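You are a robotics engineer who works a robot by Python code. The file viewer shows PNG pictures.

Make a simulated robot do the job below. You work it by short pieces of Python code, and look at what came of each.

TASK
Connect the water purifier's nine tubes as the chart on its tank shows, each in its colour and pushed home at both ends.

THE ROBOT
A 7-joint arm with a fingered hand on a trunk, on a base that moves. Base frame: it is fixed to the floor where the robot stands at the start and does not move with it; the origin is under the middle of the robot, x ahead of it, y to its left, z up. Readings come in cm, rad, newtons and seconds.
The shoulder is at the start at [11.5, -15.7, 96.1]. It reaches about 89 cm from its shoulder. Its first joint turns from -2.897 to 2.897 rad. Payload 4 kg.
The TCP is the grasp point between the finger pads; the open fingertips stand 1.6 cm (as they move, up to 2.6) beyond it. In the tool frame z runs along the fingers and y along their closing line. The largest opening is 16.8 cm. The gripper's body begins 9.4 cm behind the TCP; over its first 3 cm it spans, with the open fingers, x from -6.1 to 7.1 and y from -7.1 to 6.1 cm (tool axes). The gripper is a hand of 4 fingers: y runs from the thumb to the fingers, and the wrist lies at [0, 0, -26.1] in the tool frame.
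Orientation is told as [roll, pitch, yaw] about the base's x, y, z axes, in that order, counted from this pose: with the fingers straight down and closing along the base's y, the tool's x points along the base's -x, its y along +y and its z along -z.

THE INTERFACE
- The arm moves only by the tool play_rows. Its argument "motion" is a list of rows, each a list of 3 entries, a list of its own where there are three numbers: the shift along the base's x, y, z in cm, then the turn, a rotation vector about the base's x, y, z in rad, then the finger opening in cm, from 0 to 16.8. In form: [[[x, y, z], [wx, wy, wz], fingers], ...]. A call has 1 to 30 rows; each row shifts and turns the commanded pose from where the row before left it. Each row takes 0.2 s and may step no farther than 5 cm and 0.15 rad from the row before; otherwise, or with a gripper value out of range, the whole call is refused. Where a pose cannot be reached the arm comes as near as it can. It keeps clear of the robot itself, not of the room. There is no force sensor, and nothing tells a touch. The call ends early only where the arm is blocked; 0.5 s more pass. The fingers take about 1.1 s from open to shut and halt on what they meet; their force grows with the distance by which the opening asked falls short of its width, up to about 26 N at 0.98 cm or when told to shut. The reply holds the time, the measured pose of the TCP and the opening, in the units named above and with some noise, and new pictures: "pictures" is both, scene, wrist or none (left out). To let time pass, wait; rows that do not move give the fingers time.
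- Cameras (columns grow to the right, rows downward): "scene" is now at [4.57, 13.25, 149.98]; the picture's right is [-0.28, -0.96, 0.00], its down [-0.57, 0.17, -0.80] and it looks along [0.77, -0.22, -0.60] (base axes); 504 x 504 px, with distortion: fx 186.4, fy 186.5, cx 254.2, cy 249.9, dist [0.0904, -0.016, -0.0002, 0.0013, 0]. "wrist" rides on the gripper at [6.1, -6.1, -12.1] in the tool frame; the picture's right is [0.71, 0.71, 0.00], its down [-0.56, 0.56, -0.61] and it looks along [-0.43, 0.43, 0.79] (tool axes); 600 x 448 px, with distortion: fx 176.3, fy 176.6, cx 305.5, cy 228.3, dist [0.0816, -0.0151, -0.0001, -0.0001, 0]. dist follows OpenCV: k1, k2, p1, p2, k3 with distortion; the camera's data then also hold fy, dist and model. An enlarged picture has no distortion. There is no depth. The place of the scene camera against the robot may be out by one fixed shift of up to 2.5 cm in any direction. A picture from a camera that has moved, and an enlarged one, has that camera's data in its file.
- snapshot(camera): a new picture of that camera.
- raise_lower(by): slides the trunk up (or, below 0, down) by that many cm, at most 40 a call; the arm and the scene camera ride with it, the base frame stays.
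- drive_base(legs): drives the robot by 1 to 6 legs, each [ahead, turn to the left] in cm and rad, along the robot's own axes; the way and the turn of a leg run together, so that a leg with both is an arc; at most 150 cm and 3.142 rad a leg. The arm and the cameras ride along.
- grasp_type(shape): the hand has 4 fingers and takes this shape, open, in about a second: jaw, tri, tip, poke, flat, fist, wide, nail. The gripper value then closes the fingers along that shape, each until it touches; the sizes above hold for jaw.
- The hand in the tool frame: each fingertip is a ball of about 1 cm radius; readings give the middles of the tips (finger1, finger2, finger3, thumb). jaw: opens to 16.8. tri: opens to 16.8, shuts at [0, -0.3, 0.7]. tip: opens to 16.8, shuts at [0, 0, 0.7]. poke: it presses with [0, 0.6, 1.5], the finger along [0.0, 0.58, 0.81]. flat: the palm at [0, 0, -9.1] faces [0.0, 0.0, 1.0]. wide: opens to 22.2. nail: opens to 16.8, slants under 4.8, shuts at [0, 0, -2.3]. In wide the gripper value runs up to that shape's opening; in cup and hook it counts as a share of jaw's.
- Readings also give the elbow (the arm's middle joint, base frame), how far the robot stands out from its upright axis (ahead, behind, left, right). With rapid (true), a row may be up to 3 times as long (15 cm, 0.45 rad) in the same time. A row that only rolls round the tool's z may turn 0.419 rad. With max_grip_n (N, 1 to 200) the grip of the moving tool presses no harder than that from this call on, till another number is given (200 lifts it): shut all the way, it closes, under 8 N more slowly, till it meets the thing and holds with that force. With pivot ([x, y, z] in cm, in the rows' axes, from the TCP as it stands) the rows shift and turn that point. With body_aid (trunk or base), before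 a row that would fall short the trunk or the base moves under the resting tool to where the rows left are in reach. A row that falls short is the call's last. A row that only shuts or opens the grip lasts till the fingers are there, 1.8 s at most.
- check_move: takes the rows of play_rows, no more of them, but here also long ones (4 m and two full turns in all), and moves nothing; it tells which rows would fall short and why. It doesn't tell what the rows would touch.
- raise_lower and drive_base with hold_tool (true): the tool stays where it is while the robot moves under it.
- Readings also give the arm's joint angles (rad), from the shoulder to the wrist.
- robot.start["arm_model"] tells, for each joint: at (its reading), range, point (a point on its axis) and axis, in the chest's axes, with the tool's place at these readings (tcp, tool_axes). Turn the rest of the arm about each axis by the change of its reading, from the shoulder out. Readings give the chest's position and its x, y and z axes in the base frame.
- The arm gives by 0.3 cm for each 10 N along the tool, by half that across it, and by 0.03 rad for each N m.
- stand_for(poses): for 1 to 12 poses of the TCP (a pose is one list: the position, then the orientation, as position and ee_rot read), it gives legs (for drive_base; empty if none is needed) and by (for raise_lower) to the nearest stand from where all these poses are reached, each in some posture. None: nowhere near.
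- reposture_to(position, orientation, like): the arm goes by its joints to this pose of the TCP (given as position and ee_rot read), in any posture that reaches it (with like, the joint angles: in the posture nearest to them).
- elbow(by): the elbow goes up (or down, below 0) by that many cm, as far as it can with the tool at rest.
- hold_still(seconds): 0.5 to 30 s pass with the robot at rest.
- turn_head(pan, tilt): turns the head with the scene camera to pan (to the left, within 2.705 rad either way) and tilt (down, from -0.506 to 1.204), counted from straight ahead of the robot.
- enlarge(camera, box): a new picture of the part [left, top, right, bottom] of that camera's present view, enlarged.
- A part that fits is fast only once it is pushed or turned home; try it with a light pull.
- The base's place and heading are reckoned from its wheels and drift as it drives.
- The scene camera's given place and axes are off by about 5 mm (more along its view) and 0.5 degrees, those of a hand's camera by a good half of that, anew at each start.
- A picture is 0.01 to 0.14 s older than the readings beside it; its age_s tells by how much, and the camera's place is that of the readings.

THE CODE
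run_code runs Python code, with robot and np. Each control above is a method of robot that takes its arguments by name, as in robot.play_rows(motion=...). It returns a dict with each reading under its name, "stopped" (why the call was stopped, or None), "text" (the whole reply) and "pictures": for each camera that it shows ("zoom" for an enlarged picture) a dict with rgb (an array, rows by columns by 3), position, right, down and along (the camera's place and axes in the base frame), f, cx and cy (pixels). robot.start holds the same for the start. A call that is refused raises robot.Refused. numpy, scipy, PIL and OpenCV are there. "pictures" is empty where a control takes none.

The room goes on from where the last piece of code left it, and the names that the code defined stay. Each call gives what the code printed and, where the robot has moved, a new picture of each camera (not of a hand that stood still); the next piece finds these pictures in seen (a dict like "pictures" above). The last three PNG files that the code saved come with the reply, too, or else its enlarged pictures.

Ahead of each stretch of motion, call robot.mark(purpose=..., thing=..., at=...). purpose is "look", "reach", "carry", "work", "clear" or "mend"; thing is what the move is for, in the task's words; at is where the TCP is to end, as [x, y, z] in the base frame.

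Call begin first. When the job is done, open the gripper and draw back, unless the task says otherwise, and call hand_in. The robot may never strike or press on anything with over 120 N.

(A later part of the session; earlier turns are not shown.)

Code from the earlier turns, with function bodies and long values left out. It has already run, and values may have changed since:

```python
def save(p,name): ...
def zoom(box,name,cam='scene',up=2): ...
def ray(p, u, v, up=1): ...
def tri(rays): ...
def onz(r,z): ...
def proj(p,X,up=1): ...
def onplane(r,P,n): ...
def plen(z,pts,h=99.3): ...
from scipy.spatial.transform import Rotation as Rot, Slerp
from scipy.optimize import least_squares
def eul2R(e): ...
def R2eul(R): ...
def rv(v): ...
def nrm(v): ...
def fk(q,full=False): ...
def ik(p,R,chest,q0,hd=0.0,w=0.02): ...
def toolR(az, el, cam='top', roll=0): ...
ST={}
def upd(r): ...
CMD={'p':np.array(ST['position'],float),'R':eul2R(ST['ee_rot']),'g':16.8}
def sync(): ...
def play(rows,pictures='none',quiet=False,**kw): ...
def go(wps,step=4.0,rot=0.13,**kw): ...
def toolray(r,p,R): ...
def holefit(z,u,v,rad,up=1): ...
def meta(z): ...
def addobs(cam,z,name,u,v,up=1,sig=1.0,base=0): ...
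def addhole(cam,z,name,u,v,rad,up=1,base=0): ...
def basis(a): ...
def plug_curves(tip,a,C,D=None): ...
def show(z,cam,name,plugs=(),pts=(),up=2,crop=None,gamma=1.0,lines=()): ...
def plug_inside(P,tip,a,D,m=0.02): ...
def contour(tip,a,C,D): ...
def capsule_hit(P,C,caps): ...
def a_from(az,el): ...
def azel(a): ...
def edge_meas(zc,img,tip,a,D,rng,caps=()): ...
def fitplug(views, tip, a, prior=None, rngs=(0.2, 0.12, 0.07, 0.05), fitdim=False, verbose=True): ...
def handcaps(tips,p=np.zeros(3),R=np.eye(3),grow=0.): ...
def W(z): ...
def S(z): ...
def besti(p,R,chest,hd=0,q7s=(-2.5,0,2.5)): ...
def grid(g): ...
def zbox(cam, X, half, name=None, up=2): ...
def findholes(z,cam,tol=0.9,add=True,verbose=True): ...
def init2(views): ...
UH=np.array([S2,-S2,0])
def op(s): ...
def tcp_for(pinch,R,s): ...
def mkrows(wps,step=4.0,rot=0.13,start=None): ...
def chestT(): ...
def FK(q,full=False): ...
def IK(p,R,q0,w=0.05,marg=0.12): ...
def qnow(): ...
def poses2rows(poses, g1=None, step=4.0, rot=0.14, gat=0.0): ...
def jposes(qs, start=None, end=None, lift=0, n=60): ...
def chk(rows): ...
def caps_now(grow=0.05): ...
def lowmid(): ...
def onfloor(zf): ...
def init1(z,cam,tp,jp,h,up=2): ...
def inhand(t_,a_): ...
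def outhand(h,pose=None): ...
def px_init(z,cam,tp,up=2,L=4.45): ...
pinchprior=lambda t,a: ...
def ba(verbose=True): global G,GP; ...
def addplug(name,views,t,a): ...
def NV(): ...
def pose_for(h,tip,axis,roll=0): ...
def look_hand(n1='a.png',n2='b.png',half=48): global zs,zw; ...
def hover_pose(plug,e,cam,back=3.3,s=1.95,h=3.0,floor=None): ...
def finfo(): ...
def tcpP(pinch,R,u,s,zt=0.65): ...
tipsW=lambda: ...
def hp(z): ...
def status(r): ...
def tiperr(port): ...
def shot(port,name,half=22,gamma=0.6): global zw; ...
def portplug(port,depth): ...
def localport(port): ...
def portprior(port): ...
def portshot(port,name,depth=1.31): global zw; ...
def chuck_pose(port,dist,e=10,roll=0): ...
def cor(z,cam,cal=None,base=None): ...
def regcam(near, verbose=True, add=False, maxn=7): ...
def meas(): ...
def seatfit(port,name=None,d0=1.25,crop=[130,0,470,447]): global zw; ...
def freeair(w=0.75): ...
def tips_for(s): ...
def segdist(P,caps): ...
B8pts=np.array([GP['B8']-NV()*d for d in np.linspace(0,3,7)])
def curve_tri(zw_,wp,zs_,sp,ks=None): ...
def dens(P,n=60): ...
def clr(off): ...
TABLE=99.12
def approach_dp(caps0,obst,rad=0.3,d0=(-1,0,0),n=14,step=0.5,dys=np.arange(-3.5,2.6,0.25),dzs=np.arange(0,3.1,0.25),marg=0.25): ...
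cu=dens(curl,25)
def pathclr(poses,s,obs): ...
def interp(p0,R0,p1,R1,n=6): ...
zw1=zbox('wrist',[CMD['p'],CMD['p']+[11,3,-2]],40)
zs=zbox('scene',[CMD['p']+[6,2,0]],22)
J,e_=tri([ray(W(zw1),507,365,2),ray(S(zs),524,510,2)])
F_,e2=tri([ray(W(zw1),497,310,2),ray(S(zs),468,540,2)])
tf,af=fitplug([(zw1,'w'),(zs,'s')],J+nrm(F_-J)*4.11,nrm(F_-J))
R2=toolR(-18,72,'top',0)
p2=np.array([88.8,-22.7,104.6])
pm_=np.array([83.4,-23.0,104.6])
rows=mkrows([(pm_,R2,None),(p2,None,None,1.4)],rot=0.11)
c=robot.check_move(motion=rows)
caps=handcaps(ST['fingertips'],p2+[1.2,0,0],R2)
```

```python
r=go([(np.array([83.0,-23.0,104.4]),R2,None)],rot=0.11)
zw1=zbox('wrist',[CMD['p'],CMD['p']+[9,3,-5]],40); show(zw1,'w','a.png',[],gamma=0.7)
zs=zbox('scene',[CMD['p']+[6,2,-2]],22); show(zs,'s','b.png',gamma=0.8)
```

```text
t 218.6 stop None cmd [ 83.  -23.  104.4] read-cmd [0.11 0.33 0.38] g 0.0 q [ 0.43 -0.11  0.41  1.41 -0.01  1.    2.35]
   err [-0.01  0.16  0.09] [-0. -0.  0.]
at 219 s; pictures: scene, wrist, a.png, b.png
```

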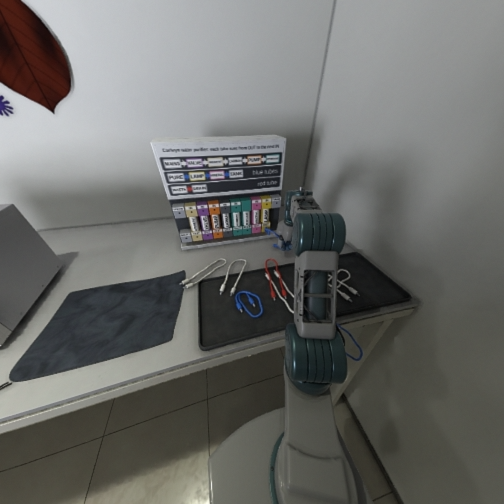

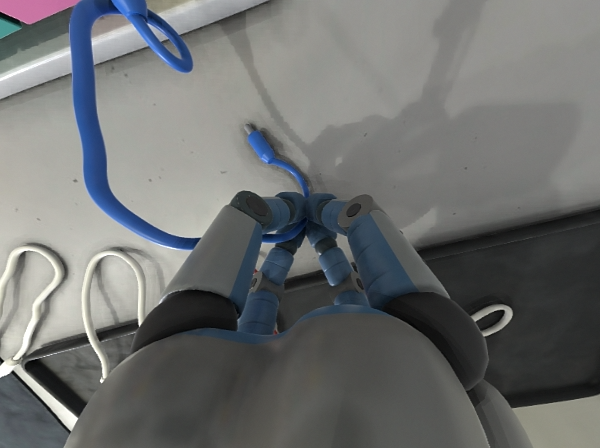

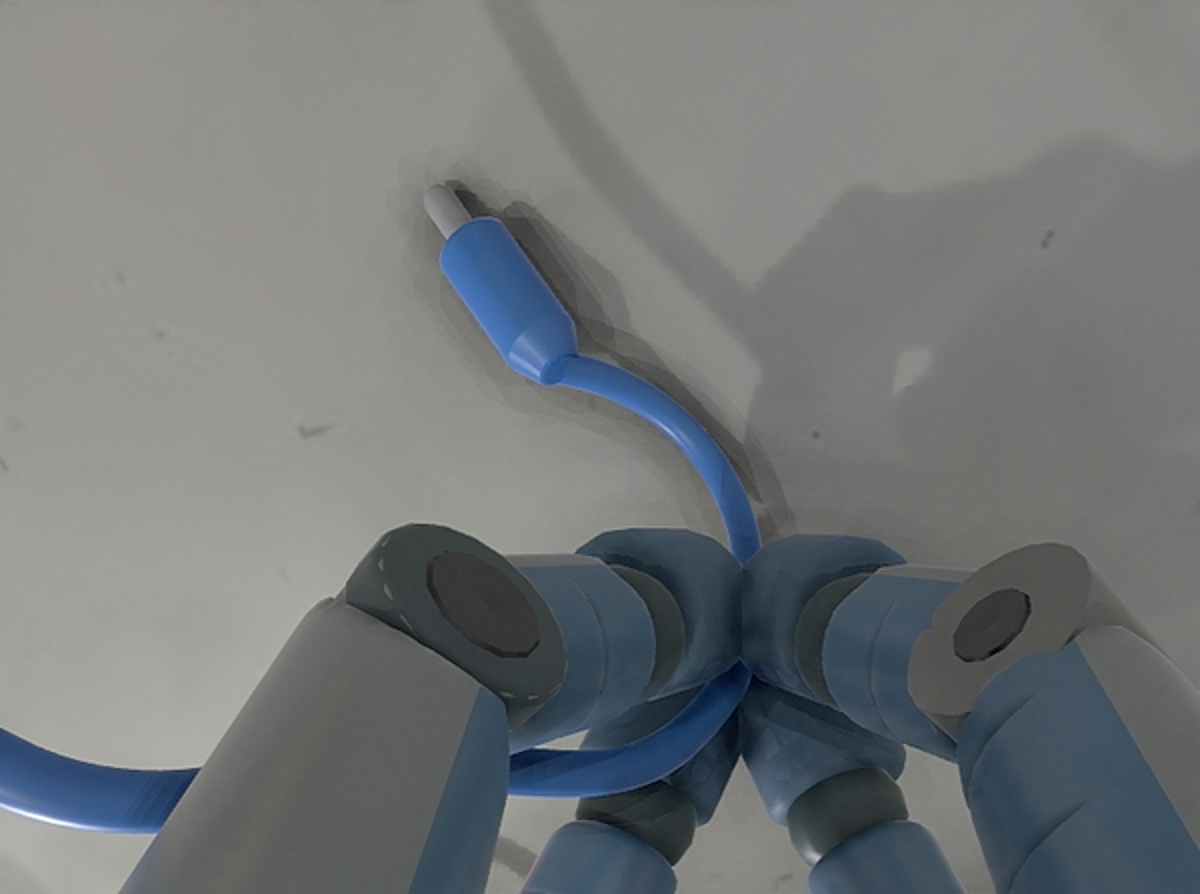

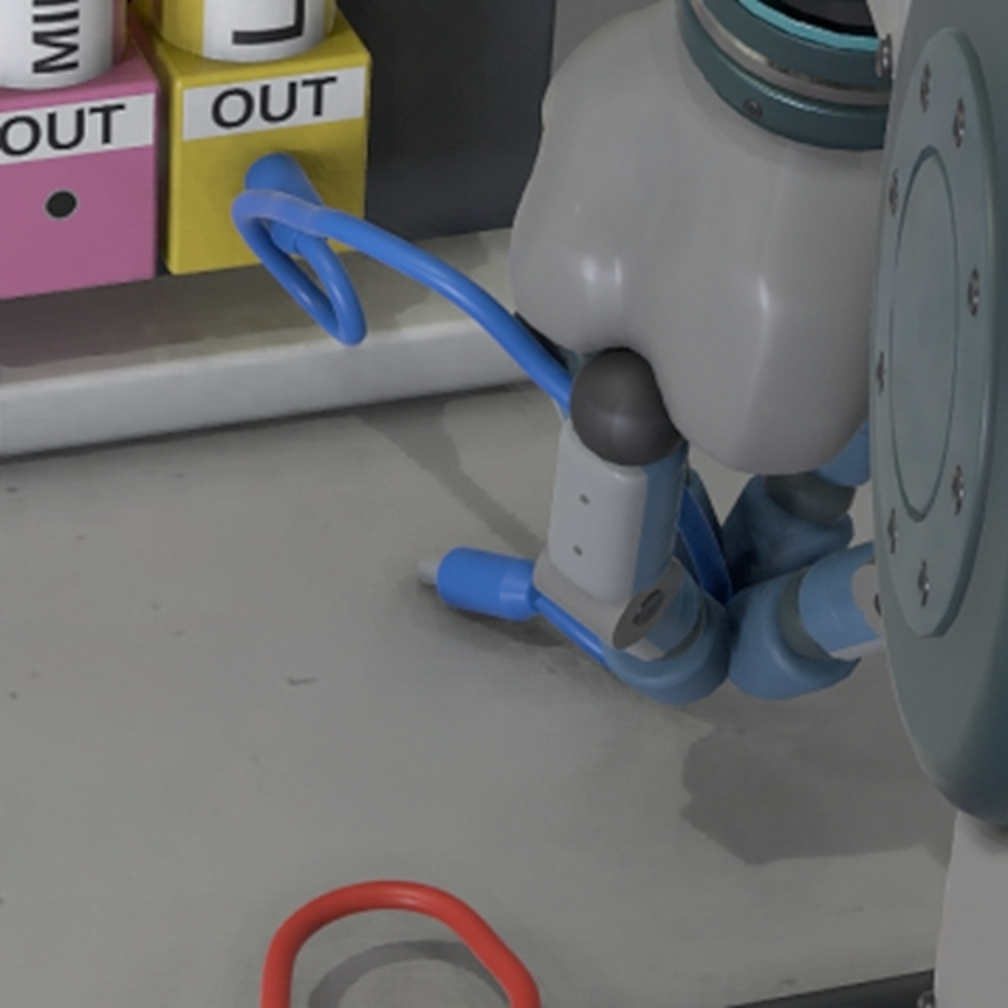

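```python
tf,af=init2([(zw1,'w',(436,195),(553,372)),(zs,'s',(420,570),(545,592))]); tf,af=fitplug([(zw1,'w'),(zs,'s',caps_now(0.1))],tf,af); J=tf-af*4.11; print(tf,J,'rel',J-CMD['p'])
```

```text
init (array([ 92.15, -19.9 ,  99.2 ]), [0.0, 0.0]) (array([ 88.48, -21.22, 100.85]), [0.13, 0.13]) 4.23
fit tip [ 92.14 -19.89  99.23] az,el [ 20.3 -21.7] n [73, 48] med 0.54 sd [0.01 0.01 0.02] [0.26 0.51] {}
[ 92.14 -19.89  99.23] [ 88.56 -21.22 100.75] rel [ 5.56  1.78 -3.65]
at 219 s; pictures: none, as the robot has not moved
```

```python
B0=np.array([87.0,-23.3,99.45]); Rr=rv([np.radians(-22),0,0]); p1=B0+Rr@(CMD['p']-B0)+[0.1,1.1,0.1]; R3=Rr@CMD['R']; print(p1,IK(p1+[6.6,0.5,0],R3,qnow(),marg=-0.05))
caps=handcaps(ST['fingertips'],p1+[6.6,0.5,0],R3); print('curl',(segdist(cu,caps)-.3).min().round(2),'B8',(segdist(B8pts[:5],caps)-.7).min().round(2))
r=go([(CMD['p']+[0.05,0.9,0],None,None),(p1,R3,None)],rot=0.13)
zw1=zbox('wrist',[CMD['p'],CMD['p']+[9,1,-5]],40); show(zw1,'w','a.png',[],gamma=0.7)
zs=zbox('scene',[CMD['p']+[6,2,-2]],22); show(zs,'s','b.png',gamma=0.8)
```

```text
[ 83.1  -20.07 104.03] (array([ 0.14, -0.13,  0.66,  1.16,  0.72,  0.84,  1.94]), 0.0)
curl 1.55 B8 3.14
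t 220.1 stop None cmd [ 83.1  -20.07 104.03] read-cmd [0.15 0.07 0.08] g 0.0 q [ 0.24 -0.25  0.38  1.6   0.64  0.72  2.08]
   err [0.18 0.27 0.03] [-0.01  0.    0.  ]
at 220 s; pictures: scene, wrist, a.png, b.png
```

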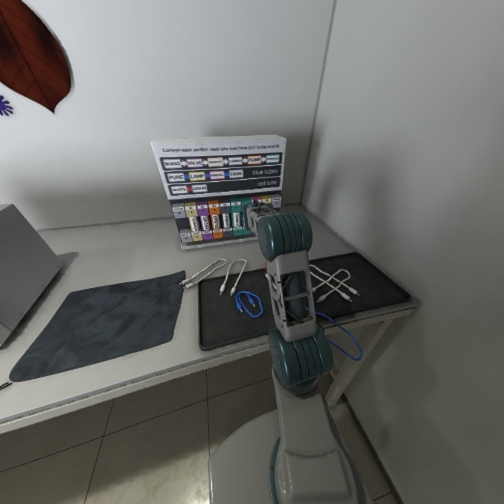

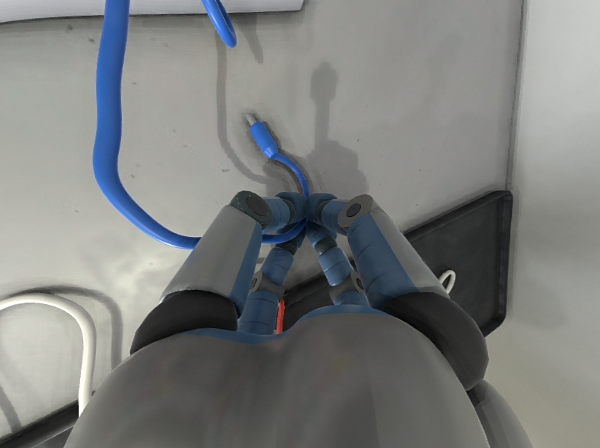

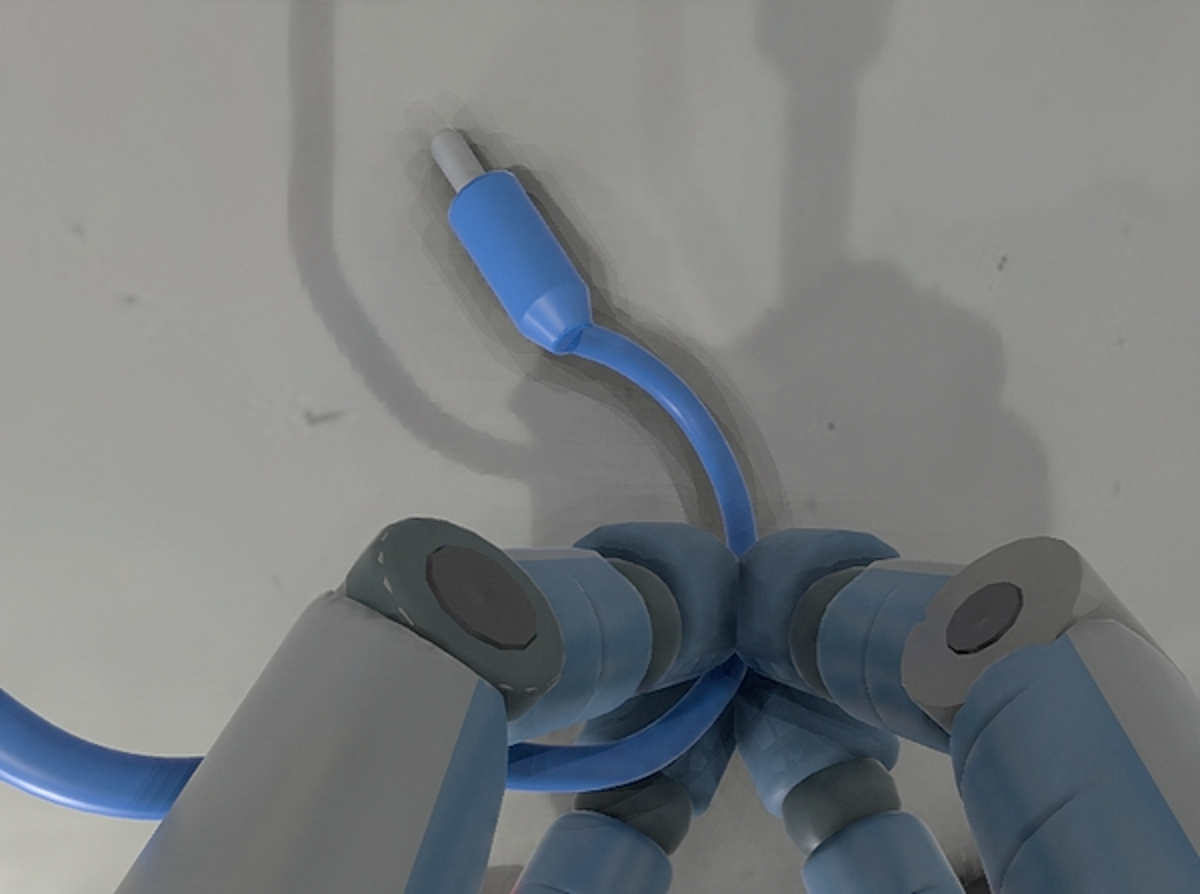

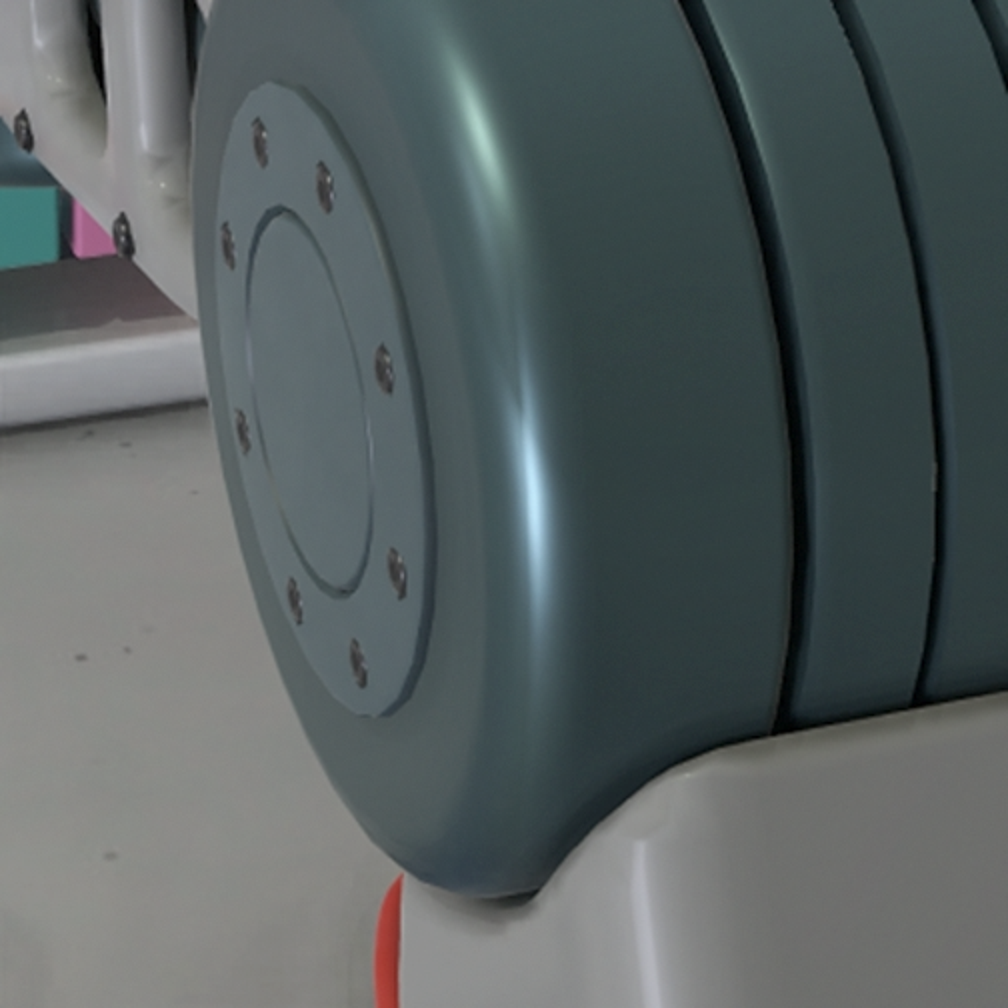

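```python
def flat(zf,w=0.04): return lambda t_,a_:[(min((t_-a_*1.31)[2],(t_-a_*3.5)[2])-0.7-zf)/w,a_[2]/0.15]
tf,af=init1(zw1,'w',(446,138),(570,340),TABLE+0.72); tf,af=fitplug([(zw1,'w')],tf,af,prior=flat(TABLE)); J=tf-af*4.11; print(tf,J,'rel',J-CMD['p'])
```

```text
fit tip [ 92.77 -19.36  99.51] az,el [ 11.4 -14.5] n [61] med 0.41 sd [0.02 0.02 0.06] [0.61 1.95] {}
[ 92.77 -19.36  99.51] [ 88.87 -20.15 100.54] rel [ 5.77 -0.08 -3.48]
at 220 s; pictures: none, as the robot has not moved
```

```python
robot.mark(purpose='mend',thing='blue tube, second plug',at=[89.3,-19.6,104.1])
r=go([(CMD['p']+[3.6,0.4,0.15],None,None,1.2)])
zw1=zbox('wrist',[CMD['p'],CMD['p']+[9,1,-5]],40)
tg,ag=fitplug([(zw1,'w')],tf+[3.6,0.4,0],af,prior=flat(TABLE),rngs=(.5,.35,.2,.12,.07,.05)); J=tg-ag*4.11; print(tg,J,'rel',J-CMD['p']); show(zw1,'w','a.png',[(tg,ag)],gamma=0.7)
```

```text
t 221.8 stop None cmd [ 86.7  -19.67 104.18] read-cmd [-0.01  0.18  0.18] g 0.0 q [ 0.2  -0.21  0.52  1.38  0.69  0.79  2.01]
   err [-0.06  0.17  0.02] [-0.01  0.    0.  ]
fit tip [ 96.19 -18.96  99.32] az,el [  8.  -23.7] n [74] med 0.28 sd [0.02 0.01 0.04] [0.34 0.88] {}
[ 96.19 -18.96  99.32] [ 92.47 -19.48 100.97] rel [ 5.77  0.19 -3.21]
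at 222 s; pictures: scene, wrist, a.png
```

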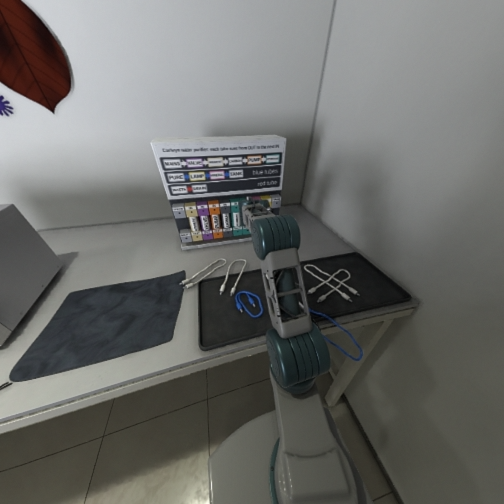

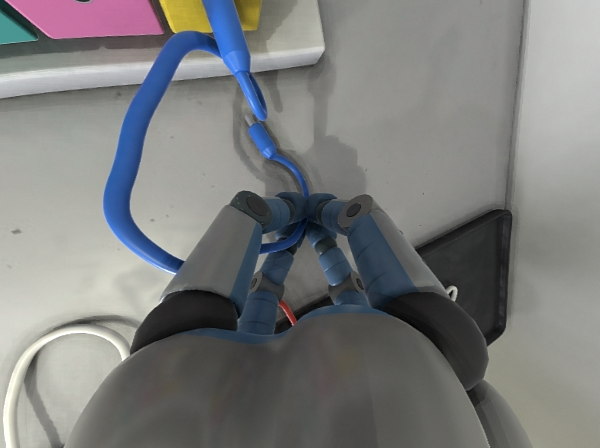

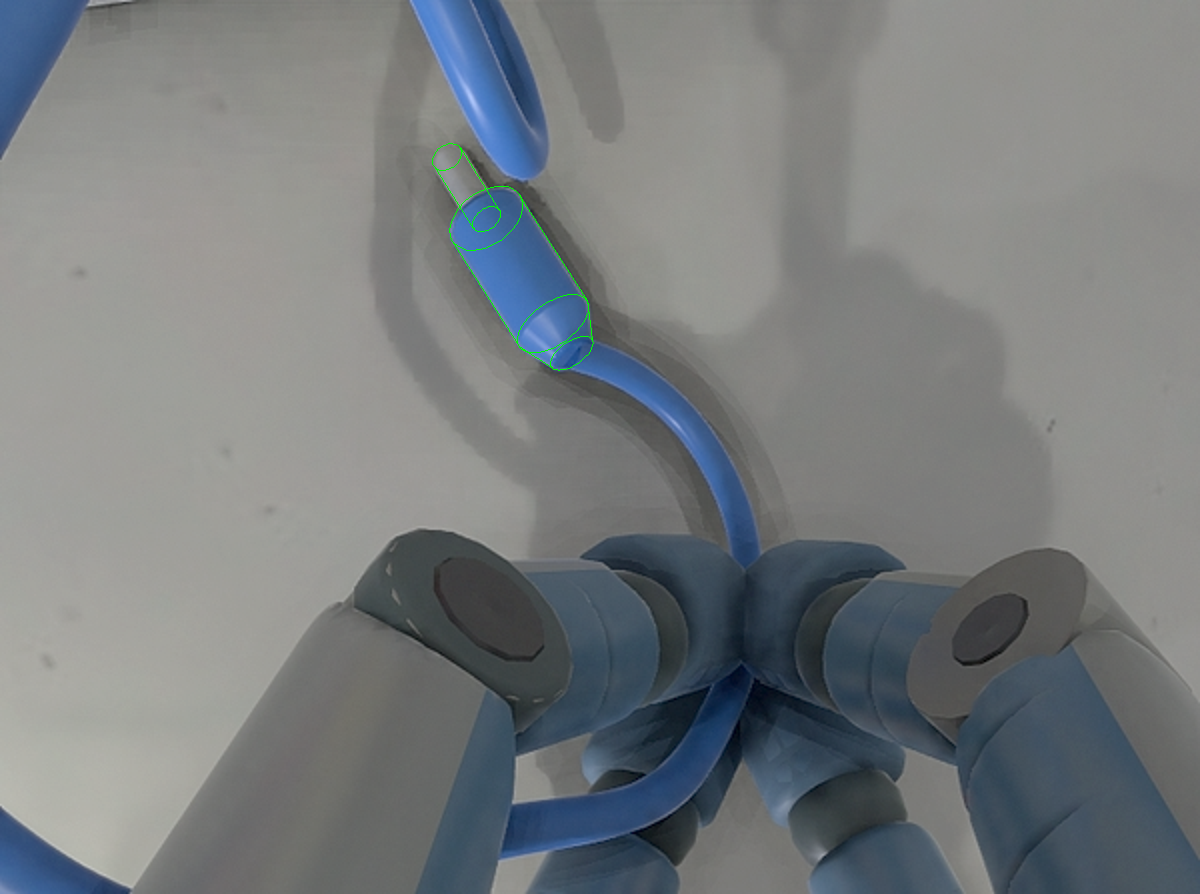

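```python
r=go([(CMD['p']+[1.2,0.0,-0.6],None,None,1.4),(CMD['p']+[2.7,0.05,-0.65],None,None,0.8)])
zw1=zbox('wrist',[CMD['p'],CMD['p']+[9,1,-5]],40)
tg,ag=fitplug([(zw1,'w')],tg+[2.8,0.1,0.1],a_from(np.radians(8),np.radians(-15)),prior=flat(TABLE),rngs=(.5,.35,.2,.12,.07,.05)); J=tg-ag*4.11; print(tg,J,'rel',J-CMD['p']); show(zw1,'w','a.png',[(tg,ag)],gamma=0.7)
```

```text
t 222.8 stop None cmd [ 89.4  -19.62 103.53] read-cmd [0.06 0.26 0.02] g 0.0 q [ 0.17 -0.18  0.65  1.19  0.73  0.83  1.95]
   err [ 0.06  0.26 -0.06] [-0.  0.  0.]
fit tip [ 98.87 -18.15  99.27] az,el [ 24.9 -22.5] n [71] med 0.73 sd [0.03 0.02 0.09] [0.38 0.8 ] {}
[ 98.87 -18.15  99.27] [ 95.42 -19.75 100.84] rel [ 6.02 -0.14 -2.68]
at 223 s; pictures: scene, wrist, a.png
```

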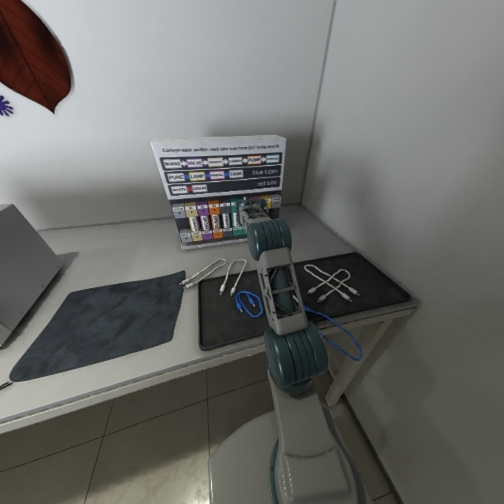

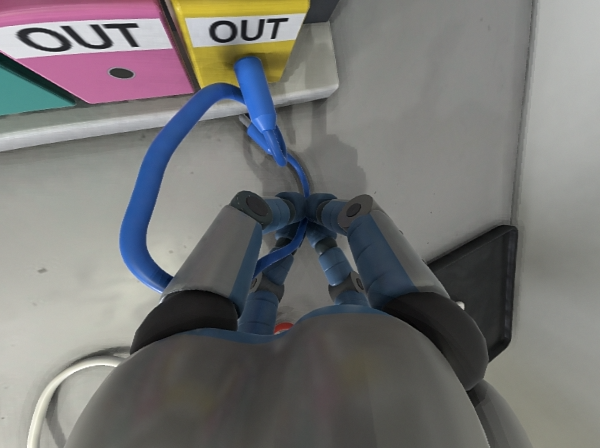

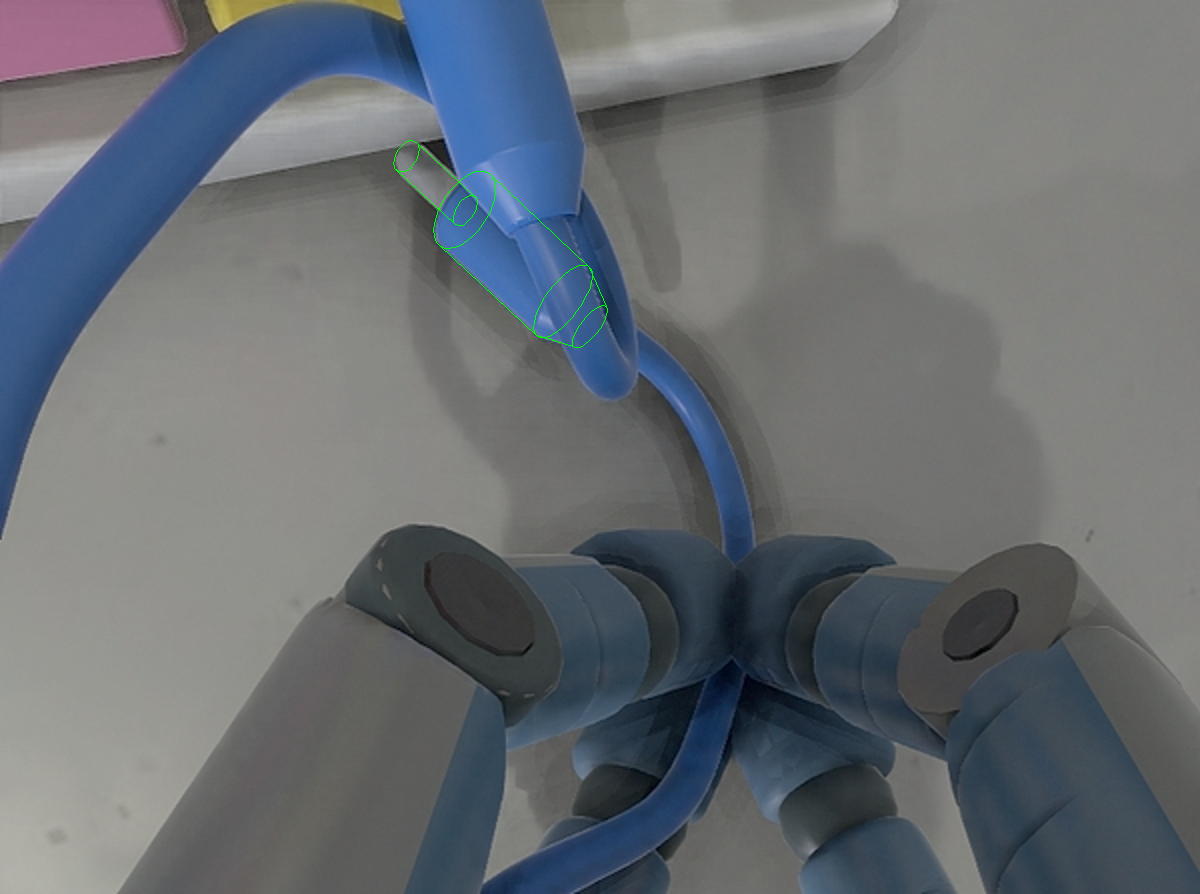

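```python
r=go([(CMD['p']+[-0.25,1.3,0.25],None,None,0.7)])
zw1=zbox('wrist',[CMD['p'],CMD['p']+[9,1,-5]],40); show(zw1,'w','b.png',gamma=0.7)
r=go([(None,None,1.2),(None,None,1.7),(None,None,2.2),(None,None,3.1)]); finfo()
zw1=zbox('wrist',[CMD['p'],CMD['p']+[9,1,-5]],50); show(zw1,'w','a.png',gamma=0.7)
```

```text
t 223.5 stop None cmd [ 89.15 -18.32 103.78] read-cmd [-0.02  0.15 -0.04] g 0.0 q [ 0.16 -0.19  0.64  1.21  0.74  0.83  1.97]
   err [ 0.18  0.14 -0.09] [-0.01  0.    0.  ]
t 225.4 stop None cmd [ 89.15 -18.32 103.78] read-cmd [-0.01  0.15 -0.04] g 3.09 q [ 0.16 -0.19  0.64  1.21  0.74  0.83  1.97]
   err [ 0.19  0.14 -0.1 ] [-0.01  0.    0.  ]
g 3.09 tips(u,w,z): cam side [ 1.76 -1.79  0.62] [1.74 1.77 0.7 ] far side [-1.81 -1.75  0.69] [-1.75  1.8   0.69] z world [104.5  103.02 101.76 103.14]
at 225 s; pictures: scene, wrist, b.png, a.png
```

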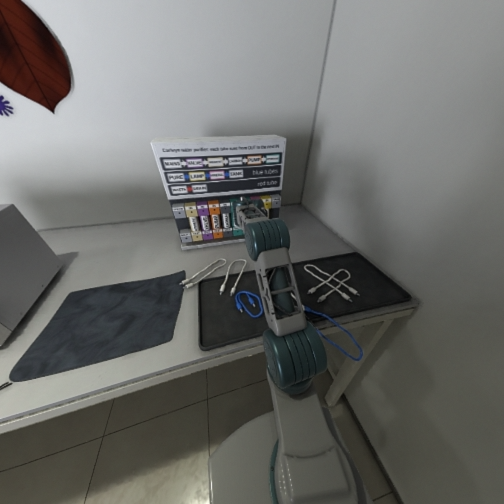

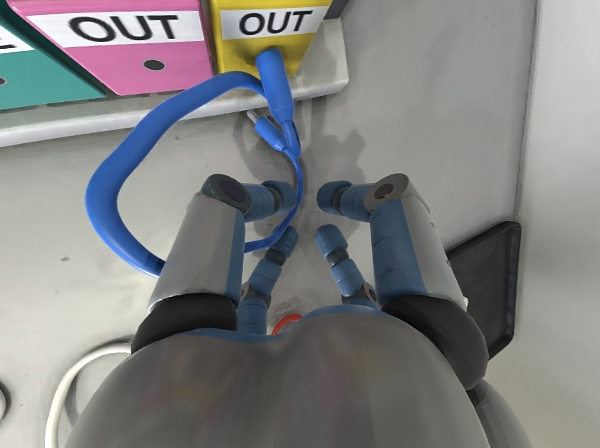

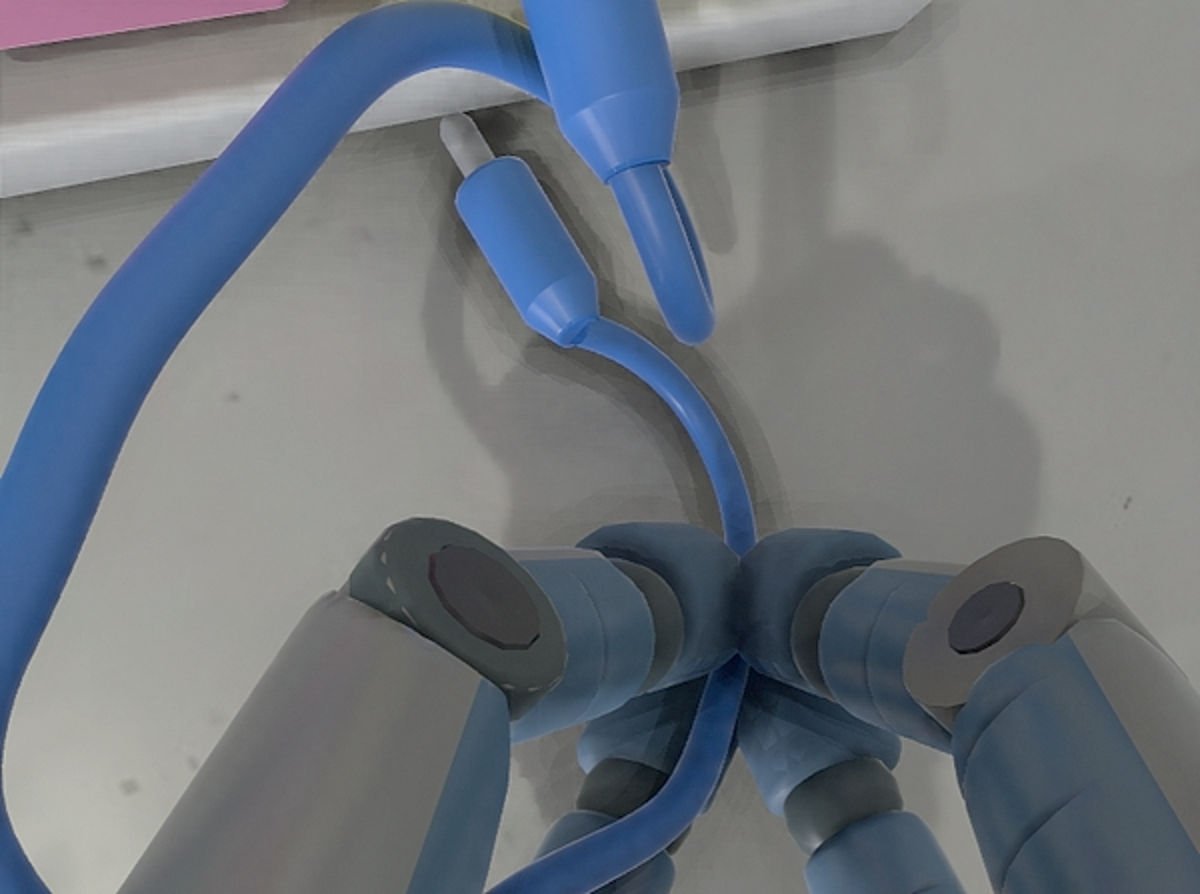

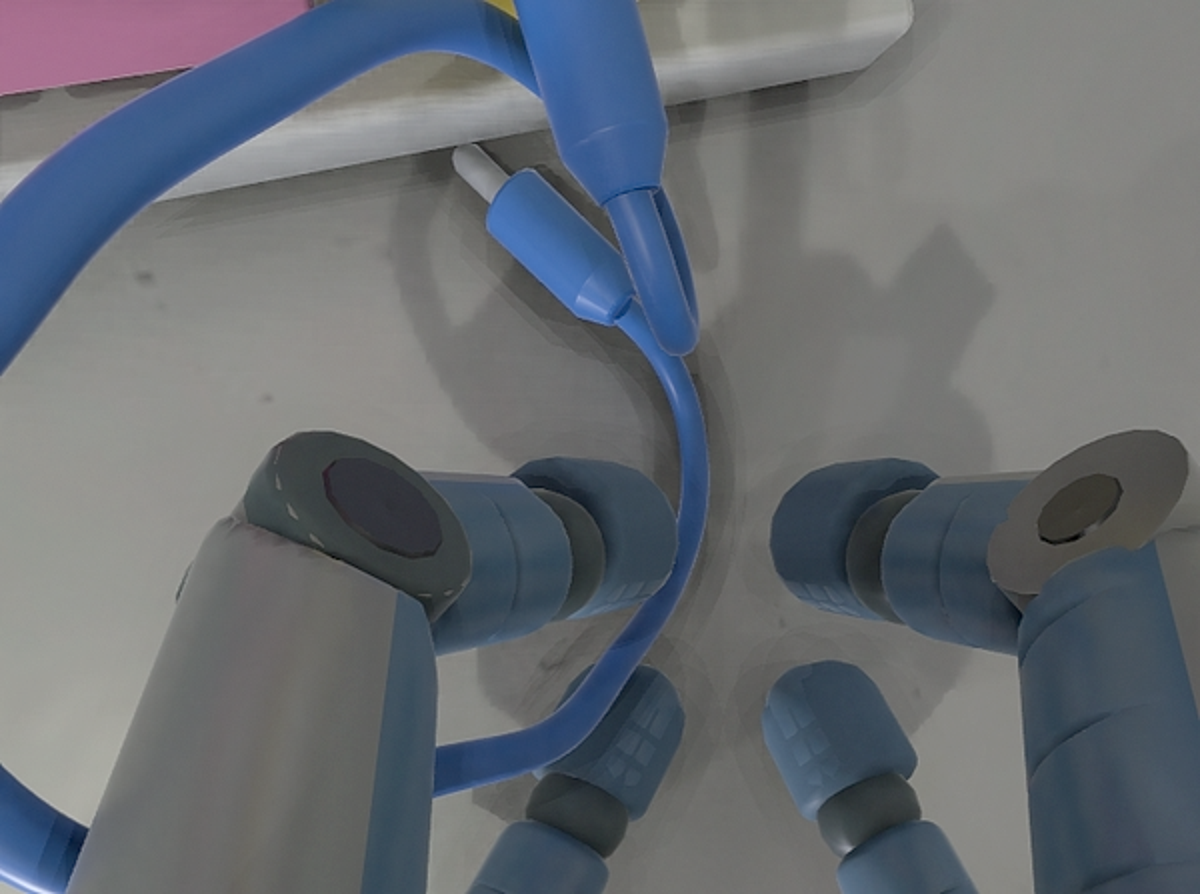

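```python
R=toolR(14,40,'top'); p1=np.array([91.5,-19.7,102.05])
robot.mark(purpose='reach',thing='blue tube, second plug',at=[96.2,-18.7,101.8])
ps=interp(CMD['p'],CMD['R'],p1,R,3)
r=go([(ps[1][0]+[0,0.2,0.1],ps[1][1],None),(p1,R,None)],rot=0.11); finfo()
zw1=zbox('wrist',[CMD['p'],[99,-18,99.5]],50); show(zw1,'w','a.png',pts=[lowmid()],gamma=0.7)
zs=zbox('scene',[CMD['p']+[3,2,0]],22); show(zs,'s','b.png',gamma=0.8)
```

```text
t 227.6 stop None cmd [ 91.5  -19.7  102.05] read-cmd [0.08 0.15 0.06] g 3.13 q [ 0.65 -0.22  0.53  1.63 -0.51  0.2   1.99]
   err [0.26 0.08 0.14] [-0.01 -0.   -0.  ]
g 3.13 tips(u,w,z): cam side [ 1.76 -1.79  0.62] [1.74 1.77 0.7 ] far side [-1.81 -1.75  0.69] [-1.75  1.8   0.69] z world [103.16 100.37 100.39 103.06]
at 228 s; pictures: scene, wrist, a.png, b.png
```

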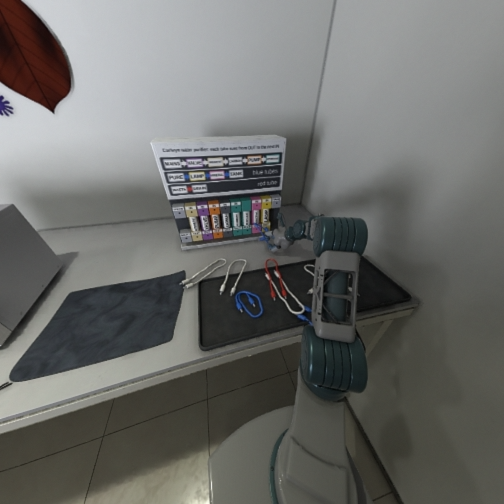

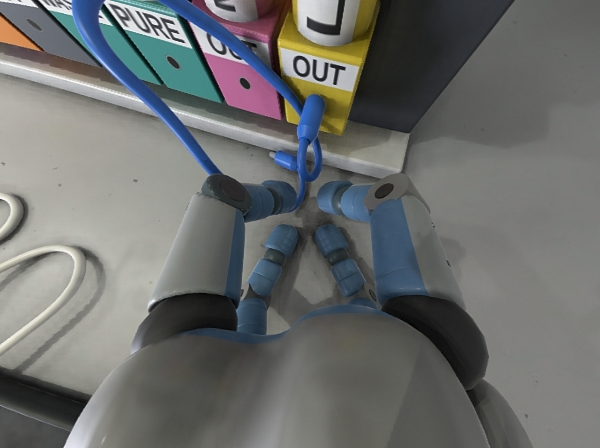

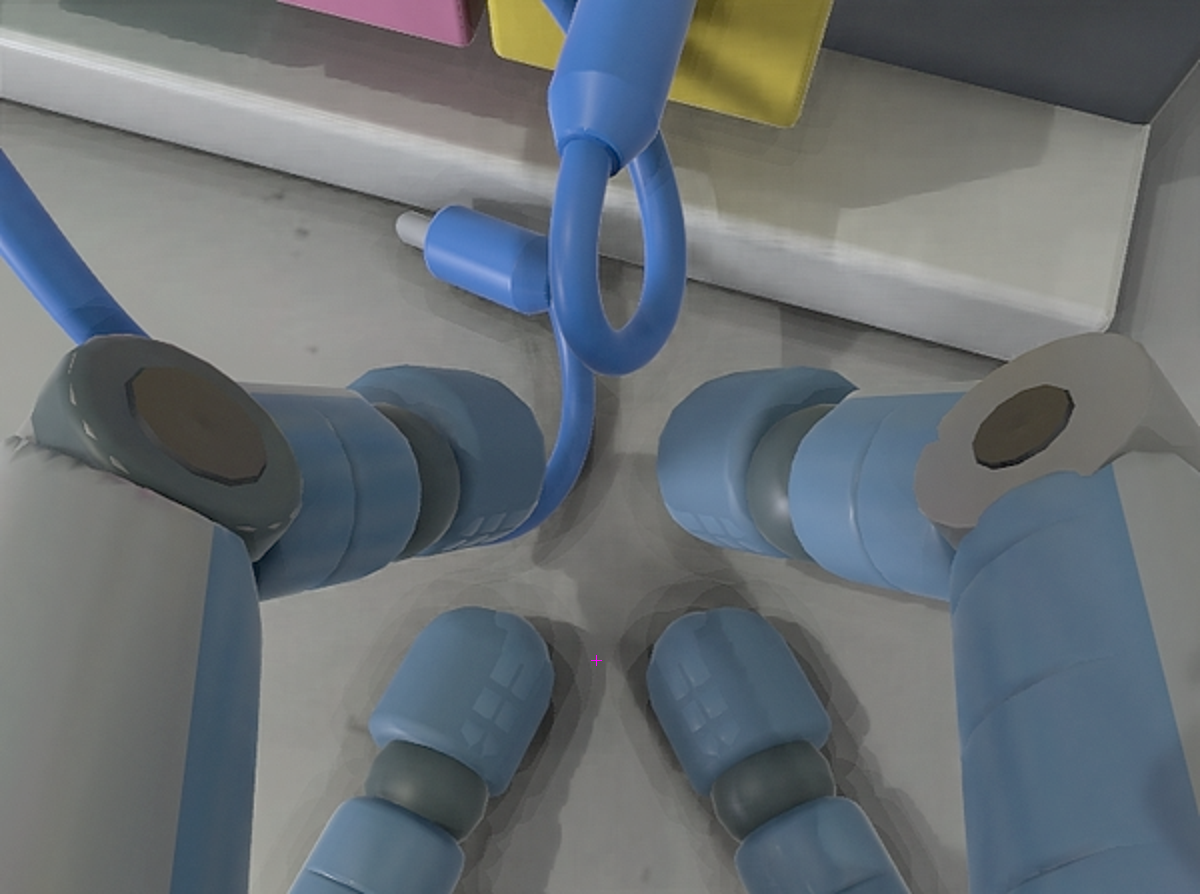

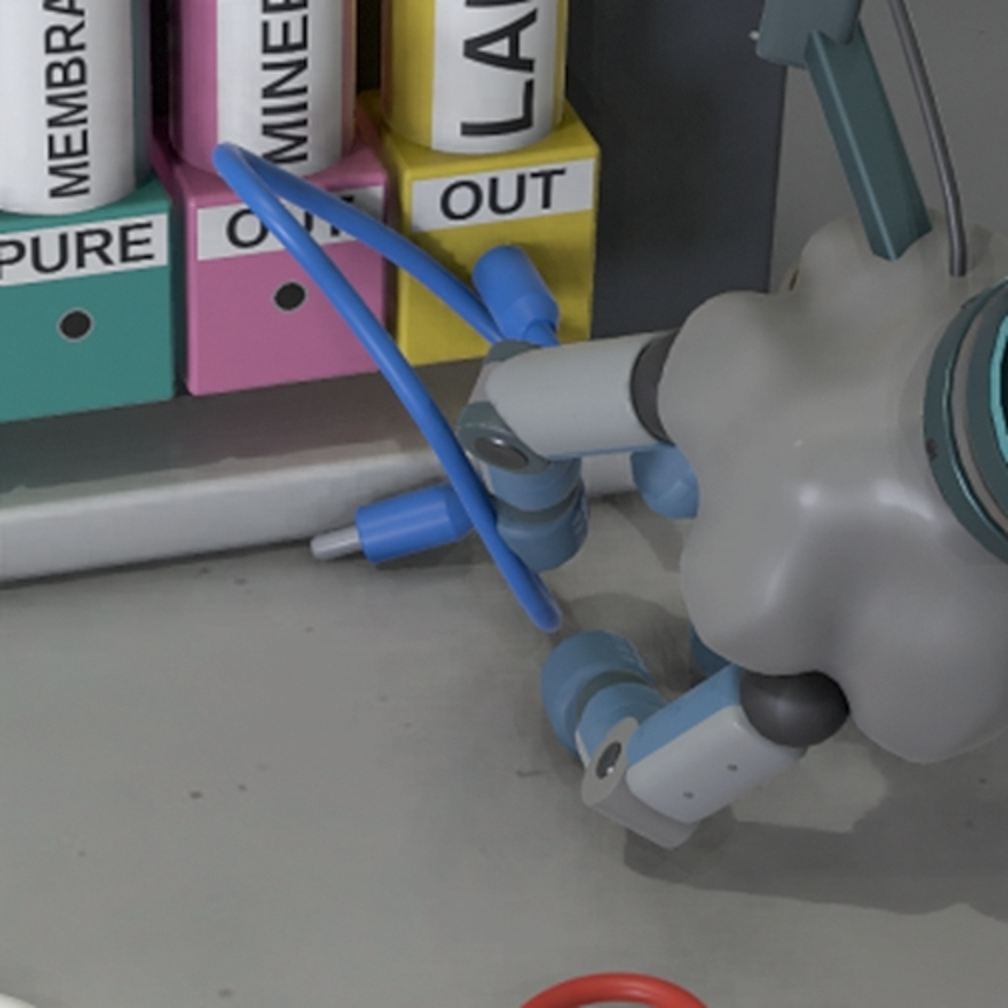

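```python
t9,a9=init2([(zw1,'w',(400,225),(560,290)),(zs,'s',(315,548),(480,505))]); t9,a9=fitplug([(zw1,'w',[(np.array([94.2,-19.2,105.2]),np.array([94.9,-18.6,105.9]),0.5)])],t9,a9,prior=lambda t_,a_:np.r_[onfloor(TABLE)(t_,a_)]*3); J=t9-a9*4.11; print('J',J)
sp=[(490,520),(520,570),(545,612),(552,625),(535,600),(500,548),(462,480),(420,405),(370,335),(310,255),(255,190),(228,155)]
curve_tri(zw1,[(572,340),(580,390),(572,450),(555,490),(535,520),(510,538),(110,330),(60,265),(10,185)],zs,sp)
print(tipsW())
```

```text
init (array([ 98.81, -13.9 ,  99.32]), [0.1, 0.1]) (array([ 97.45, -17.53, 100.67]), [0.08, 0.08]) 4.11
fit tip [ 98.93 -13.92  99.34] az,el [ 68.3 -21.6] n [67] med 0.4 sd [0.02 0.02 0.03] [0.49 0.59] {}
J [ 97.51 -17.47 100.85]
(572, 340) [(2, [96.89, -17.83, 100.2]), (49, [97.01, -17.81, 99.92])]
(580, 390) [(11, [96.25, -18.14, 99.57]), (39, [96.34, -18.13, 99.34])]
(572, 450) [(20, [95.15, -18.26, 99.33]), (32, [95.21, -18.27, 99.14])]
(555, 490) [(24, [94.27, -18.18, 99.39]), (30, [94.28, -18.16, 99.42])]
(535, 520) [(26, [93.52, -18.01, 99.7])]
(510, 538) [(25, [92.94, -17.74, 100.23])]
(110, 330) [(81, [92.1, -14.18, 107.11])]
(60, 265) [(89, [92.42, -13.83, 107.72])]
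(10, 185) [(97, [92.85, -13.46, 108.27])]
[[ 93.75 -20.92 103.16]
 [ 91.58 -21.44 100.37]
 [ 90.76 -17.99 100.39]
 [ 92.95 -17.46 103.06]]
at 228 s; pictures: none, as the robot has not moved
```

```python
tube=np.array([J,(96.9,-17.83,100.1),(96.25,-18.14,99.5),(95.15,-18.26,99.4),(94.27,-18.18,99.42),(93.52,-18.01,99.7),(92.94,-17.74,100.23),(92.2,-17.1,101.5),(91.8,-16.3,103.2),(91.8,-15.2,105.3),(92.1,-14.18,107.11),(92.85,-13.46,108.27),(94.5,-12,111)])
tb=dens(tube,60)
def capsarr(s):
    c=handcaps(tips_for(s)); return np.array([x[0] for x in c]),np.array([x[1]-x[0] for x in c]),np.array([x[2] for x in c])
def dists(p,R,ca,P,rad):
    A,D,r=ca; Q=((P-p)@R)[:,None]-A[None]; tt=np.clip((Q*D).sum(2)/(D*D).sum(1),0,1); return (np.linalg.norm(Q-tt[...,None]*D,axis=2)-r).min(1)-rad
def lowest(p,R,ca):
    A,D,r=ca; z=np.r_[(p+A@R.T)[:,2]-r,(p+(A+D)@R.T)[:,2]-r]; return z.min()+0.11
def optpath(p0,R0,p1,R1,s,P,rad,floor,n=6,marg=0.3,init=None,wrot=6.,sub=3):
    ca=capsarr(s); dR=Rot.from_matrix(R1@R0.T).as_rotvec(); f=np.linspace(0,1,n+1)[:,None]
    X0=np.c_[p0+(p1-p0)*f,dR*f]
    if init is not None: X0[1:-1,:3]+=np.sin(np.pi*f[1:-1])*np.array(init)
    def full(x): return np.r_[X0[:1],x.reshape(-1,6),X0[-1:]]
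    def samp(X): 
        tt=np.linspace(0,n,n*sub+1); return np.stack([np.interp(tt,np.arange(n+1),X[:,k]) for k in range(6)],1)
    def res(x):
        X=full(x); o=[(np.diff(X,axis=0)*[1,1,1,wrot,wrot,wrot]).ravel()*0.12,(np.diff(X,2,axis=0)*[1,1,1,wrot,wrot,wrot]).ravel()*0.15]
        for Y in samp(X)[1:-1]:
            R=rv(Y[3:])@R0; d=np.maximum(0,marg-dists(Y[:3],R,ca,P,rad)); o.append([np.sqrt((d**2).sum()+1e-9)*1.0,3*max(0,floor-lowest(Y[:3],R,ca))])
        return np.concatenate(o)
    x=least_squares(res,X0[1:-1].ravel(),max_nfev=60).x; X=full(x)
    cl=[dists(Y[:3],rv(Y[3:])@R0,ca,P,rad).min() for Y in samp(X)]
    return [(Y[:3],rv(Y[3:])@R0) for Y in X],np.array(cl)
obs=np.r_[tb,B8pts[:5]]; rad=np.r_[np.full(60,.3),np.full(5,.7)]; ca=capsarr(1.78); out=[]
for az in (-20,-10,0,10):
  for e in (38,46,54):
    for px in (92.7,93.0):
      for py in (-17.75,-18.0):
        R=toolR(az,e,'top'); pinch=np.array([px,py,TABLE+0.95]); pg=tcpP(pinch,R,R@UH,1.78)
        out.append((round(dists(pg,R,ca,obs,rad).min(),2),round(dists(pg,R,ca,cu,.3).min(),2),az,e,px,py))
for o in sorted(out,reverse=True)[:12]: print(o)
```

```text
(np.float64(0.18), np.float64(0.16), -20, 54, 93.0, -18.0)
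(np.float64(0.08), np.float64(0.26), -20, 54, 92.7, -18.0)
(np.float64(-0.05), np.float64(-0.04), -20, 54, 93.0, -17.75)
(np.float64(-0.11), np.float64(0.07), -20, 54, 92.7, -17.75)
(np.float64(-0.12), np.float64(-0.2), -10, 54, 93.0, -18.0)
(np.float64(-0.22), np.float64(-0.15), -10, 54, 92.7, -18.0)
(np.float64(-0.34), np.float64(-0.39), -10, 54, 93.0, -17.75)
(np.float64(-0.43), np.float64(-0.33), -10, 54, 92.7, -17.75)
(np.float64(-0.45), np.float64(-0.59), 0, 54, 93.0, -18.0)
(np.float64(-0.51), np.float64(0.06), -20, 46, 93.0, -18.0)
(np.float64(-0.55), np.float64(0.23), -20, 46, 92.7, -18.0)
(np.float64(-0.59), np.float64(-0.54), 0, 54, 92.7, -18.0)
at 228 s; pictures: none, as the robot has not moved
```

```python
R=toolR(-20,54,'top'); pinch=np.array([92.9,-18.0,TABLE+0.97]); pg=tcpP(pinch,R,R@UH,1.78); print(pg,IK(pg,R,qnow(),marg=-0.05))
pm,Rm=meas()
best=None
for init in ([0,0,0],[-1,0,0.5],[0.5,-0.8,0.8]):
    ps,cl=optpath(CMD['p'],CMD['R'],pg,R,1.78,np.r_[tb,B8pts[:5],cu[::2]],np.r_[rad,np.full(len(cu[::2]),0.05)],TABLE,n=5,init=init); print(cl.round(2))
    if best is None or cl.min()>best[1].min(): best=(ps,cl)
for p_,R_ in best[0]: print(p_,np.degrees(azel(R_[:,2])).round(0))
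```

```text
[ 93.89 -18.36 101.66] (array([ 0.34, -0.2 ,  0.56,  1.43,  0.14,  0.53,  2.45]), 0.0)
[-0.15  0.24  0.55  0.37  0.3   0.29  0.35  0.26  0.26  0.29  0.29  0.32  0.4   0.32  0.22  0.15]
[-0.15  0.25  0.55  0.37  0.3   0.29  0.35  0.26  0.27  0.29  0.29  0.32  0.41  0.32  0.22  0.15]
[-0.15  0.21  0.68  1.21  0.77  0.54  0.53  0.29  0.29  0.55  0.33  0.33  0.26  0.3   0.06  0.15]
[ 91.5  -19.7  102.05] [ 14. -40.]
[ 91.78 -20.05 102.33] [ 12. -47.]
[ 91.57 -19.1  101.98] [  9. -54.]
[ 92.01 -18.12 101.85] [  3. -58.]
[ 93.04 -17.75 101.85] [ -7. -58.]
[ 93.89 -18.36 101.66] [-20. -54.]
at 228 s; pictures: none, as the robot has not moved
```

```python
robot.mark(purpose='mend',thing='blue tube, behind its second plug',at=pg.round(1).tolist())
r=go([(p_+[-0.1,-0.15,0],R_,None) for p_,R_ in best[0][1:]],rot=0.148); finfo()
zw1=zbox('wrist',[CMD['p'],[98,-16,99.5]],50); show(zw1,'w','a.png',pts=[lowmid()],lines=[tb],gamma=0.7)
```

```text
t 229.9 stop None cmd [ 93.79 -18.51 101.66] read-cmd [0.1  0.27 0.04] g 3.14 q [ 0.33 -0.19  0.56  1.43  0.14  0.54  2.45]
   err [ 0.06  0.4  -0.01] [ 0.  0. -0.]
g 3.14 tips(u,w,z): cam side [ 1.76 -1.79  0.62] [1.74 1.77 0.7 ] far side [-1.75 -1.82  0.59] [-1.75  1.8   0.69] z world [102.17 100.14 100.07 102.1 ]
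at 230 s; pictures: scene, wrist, a.png
```

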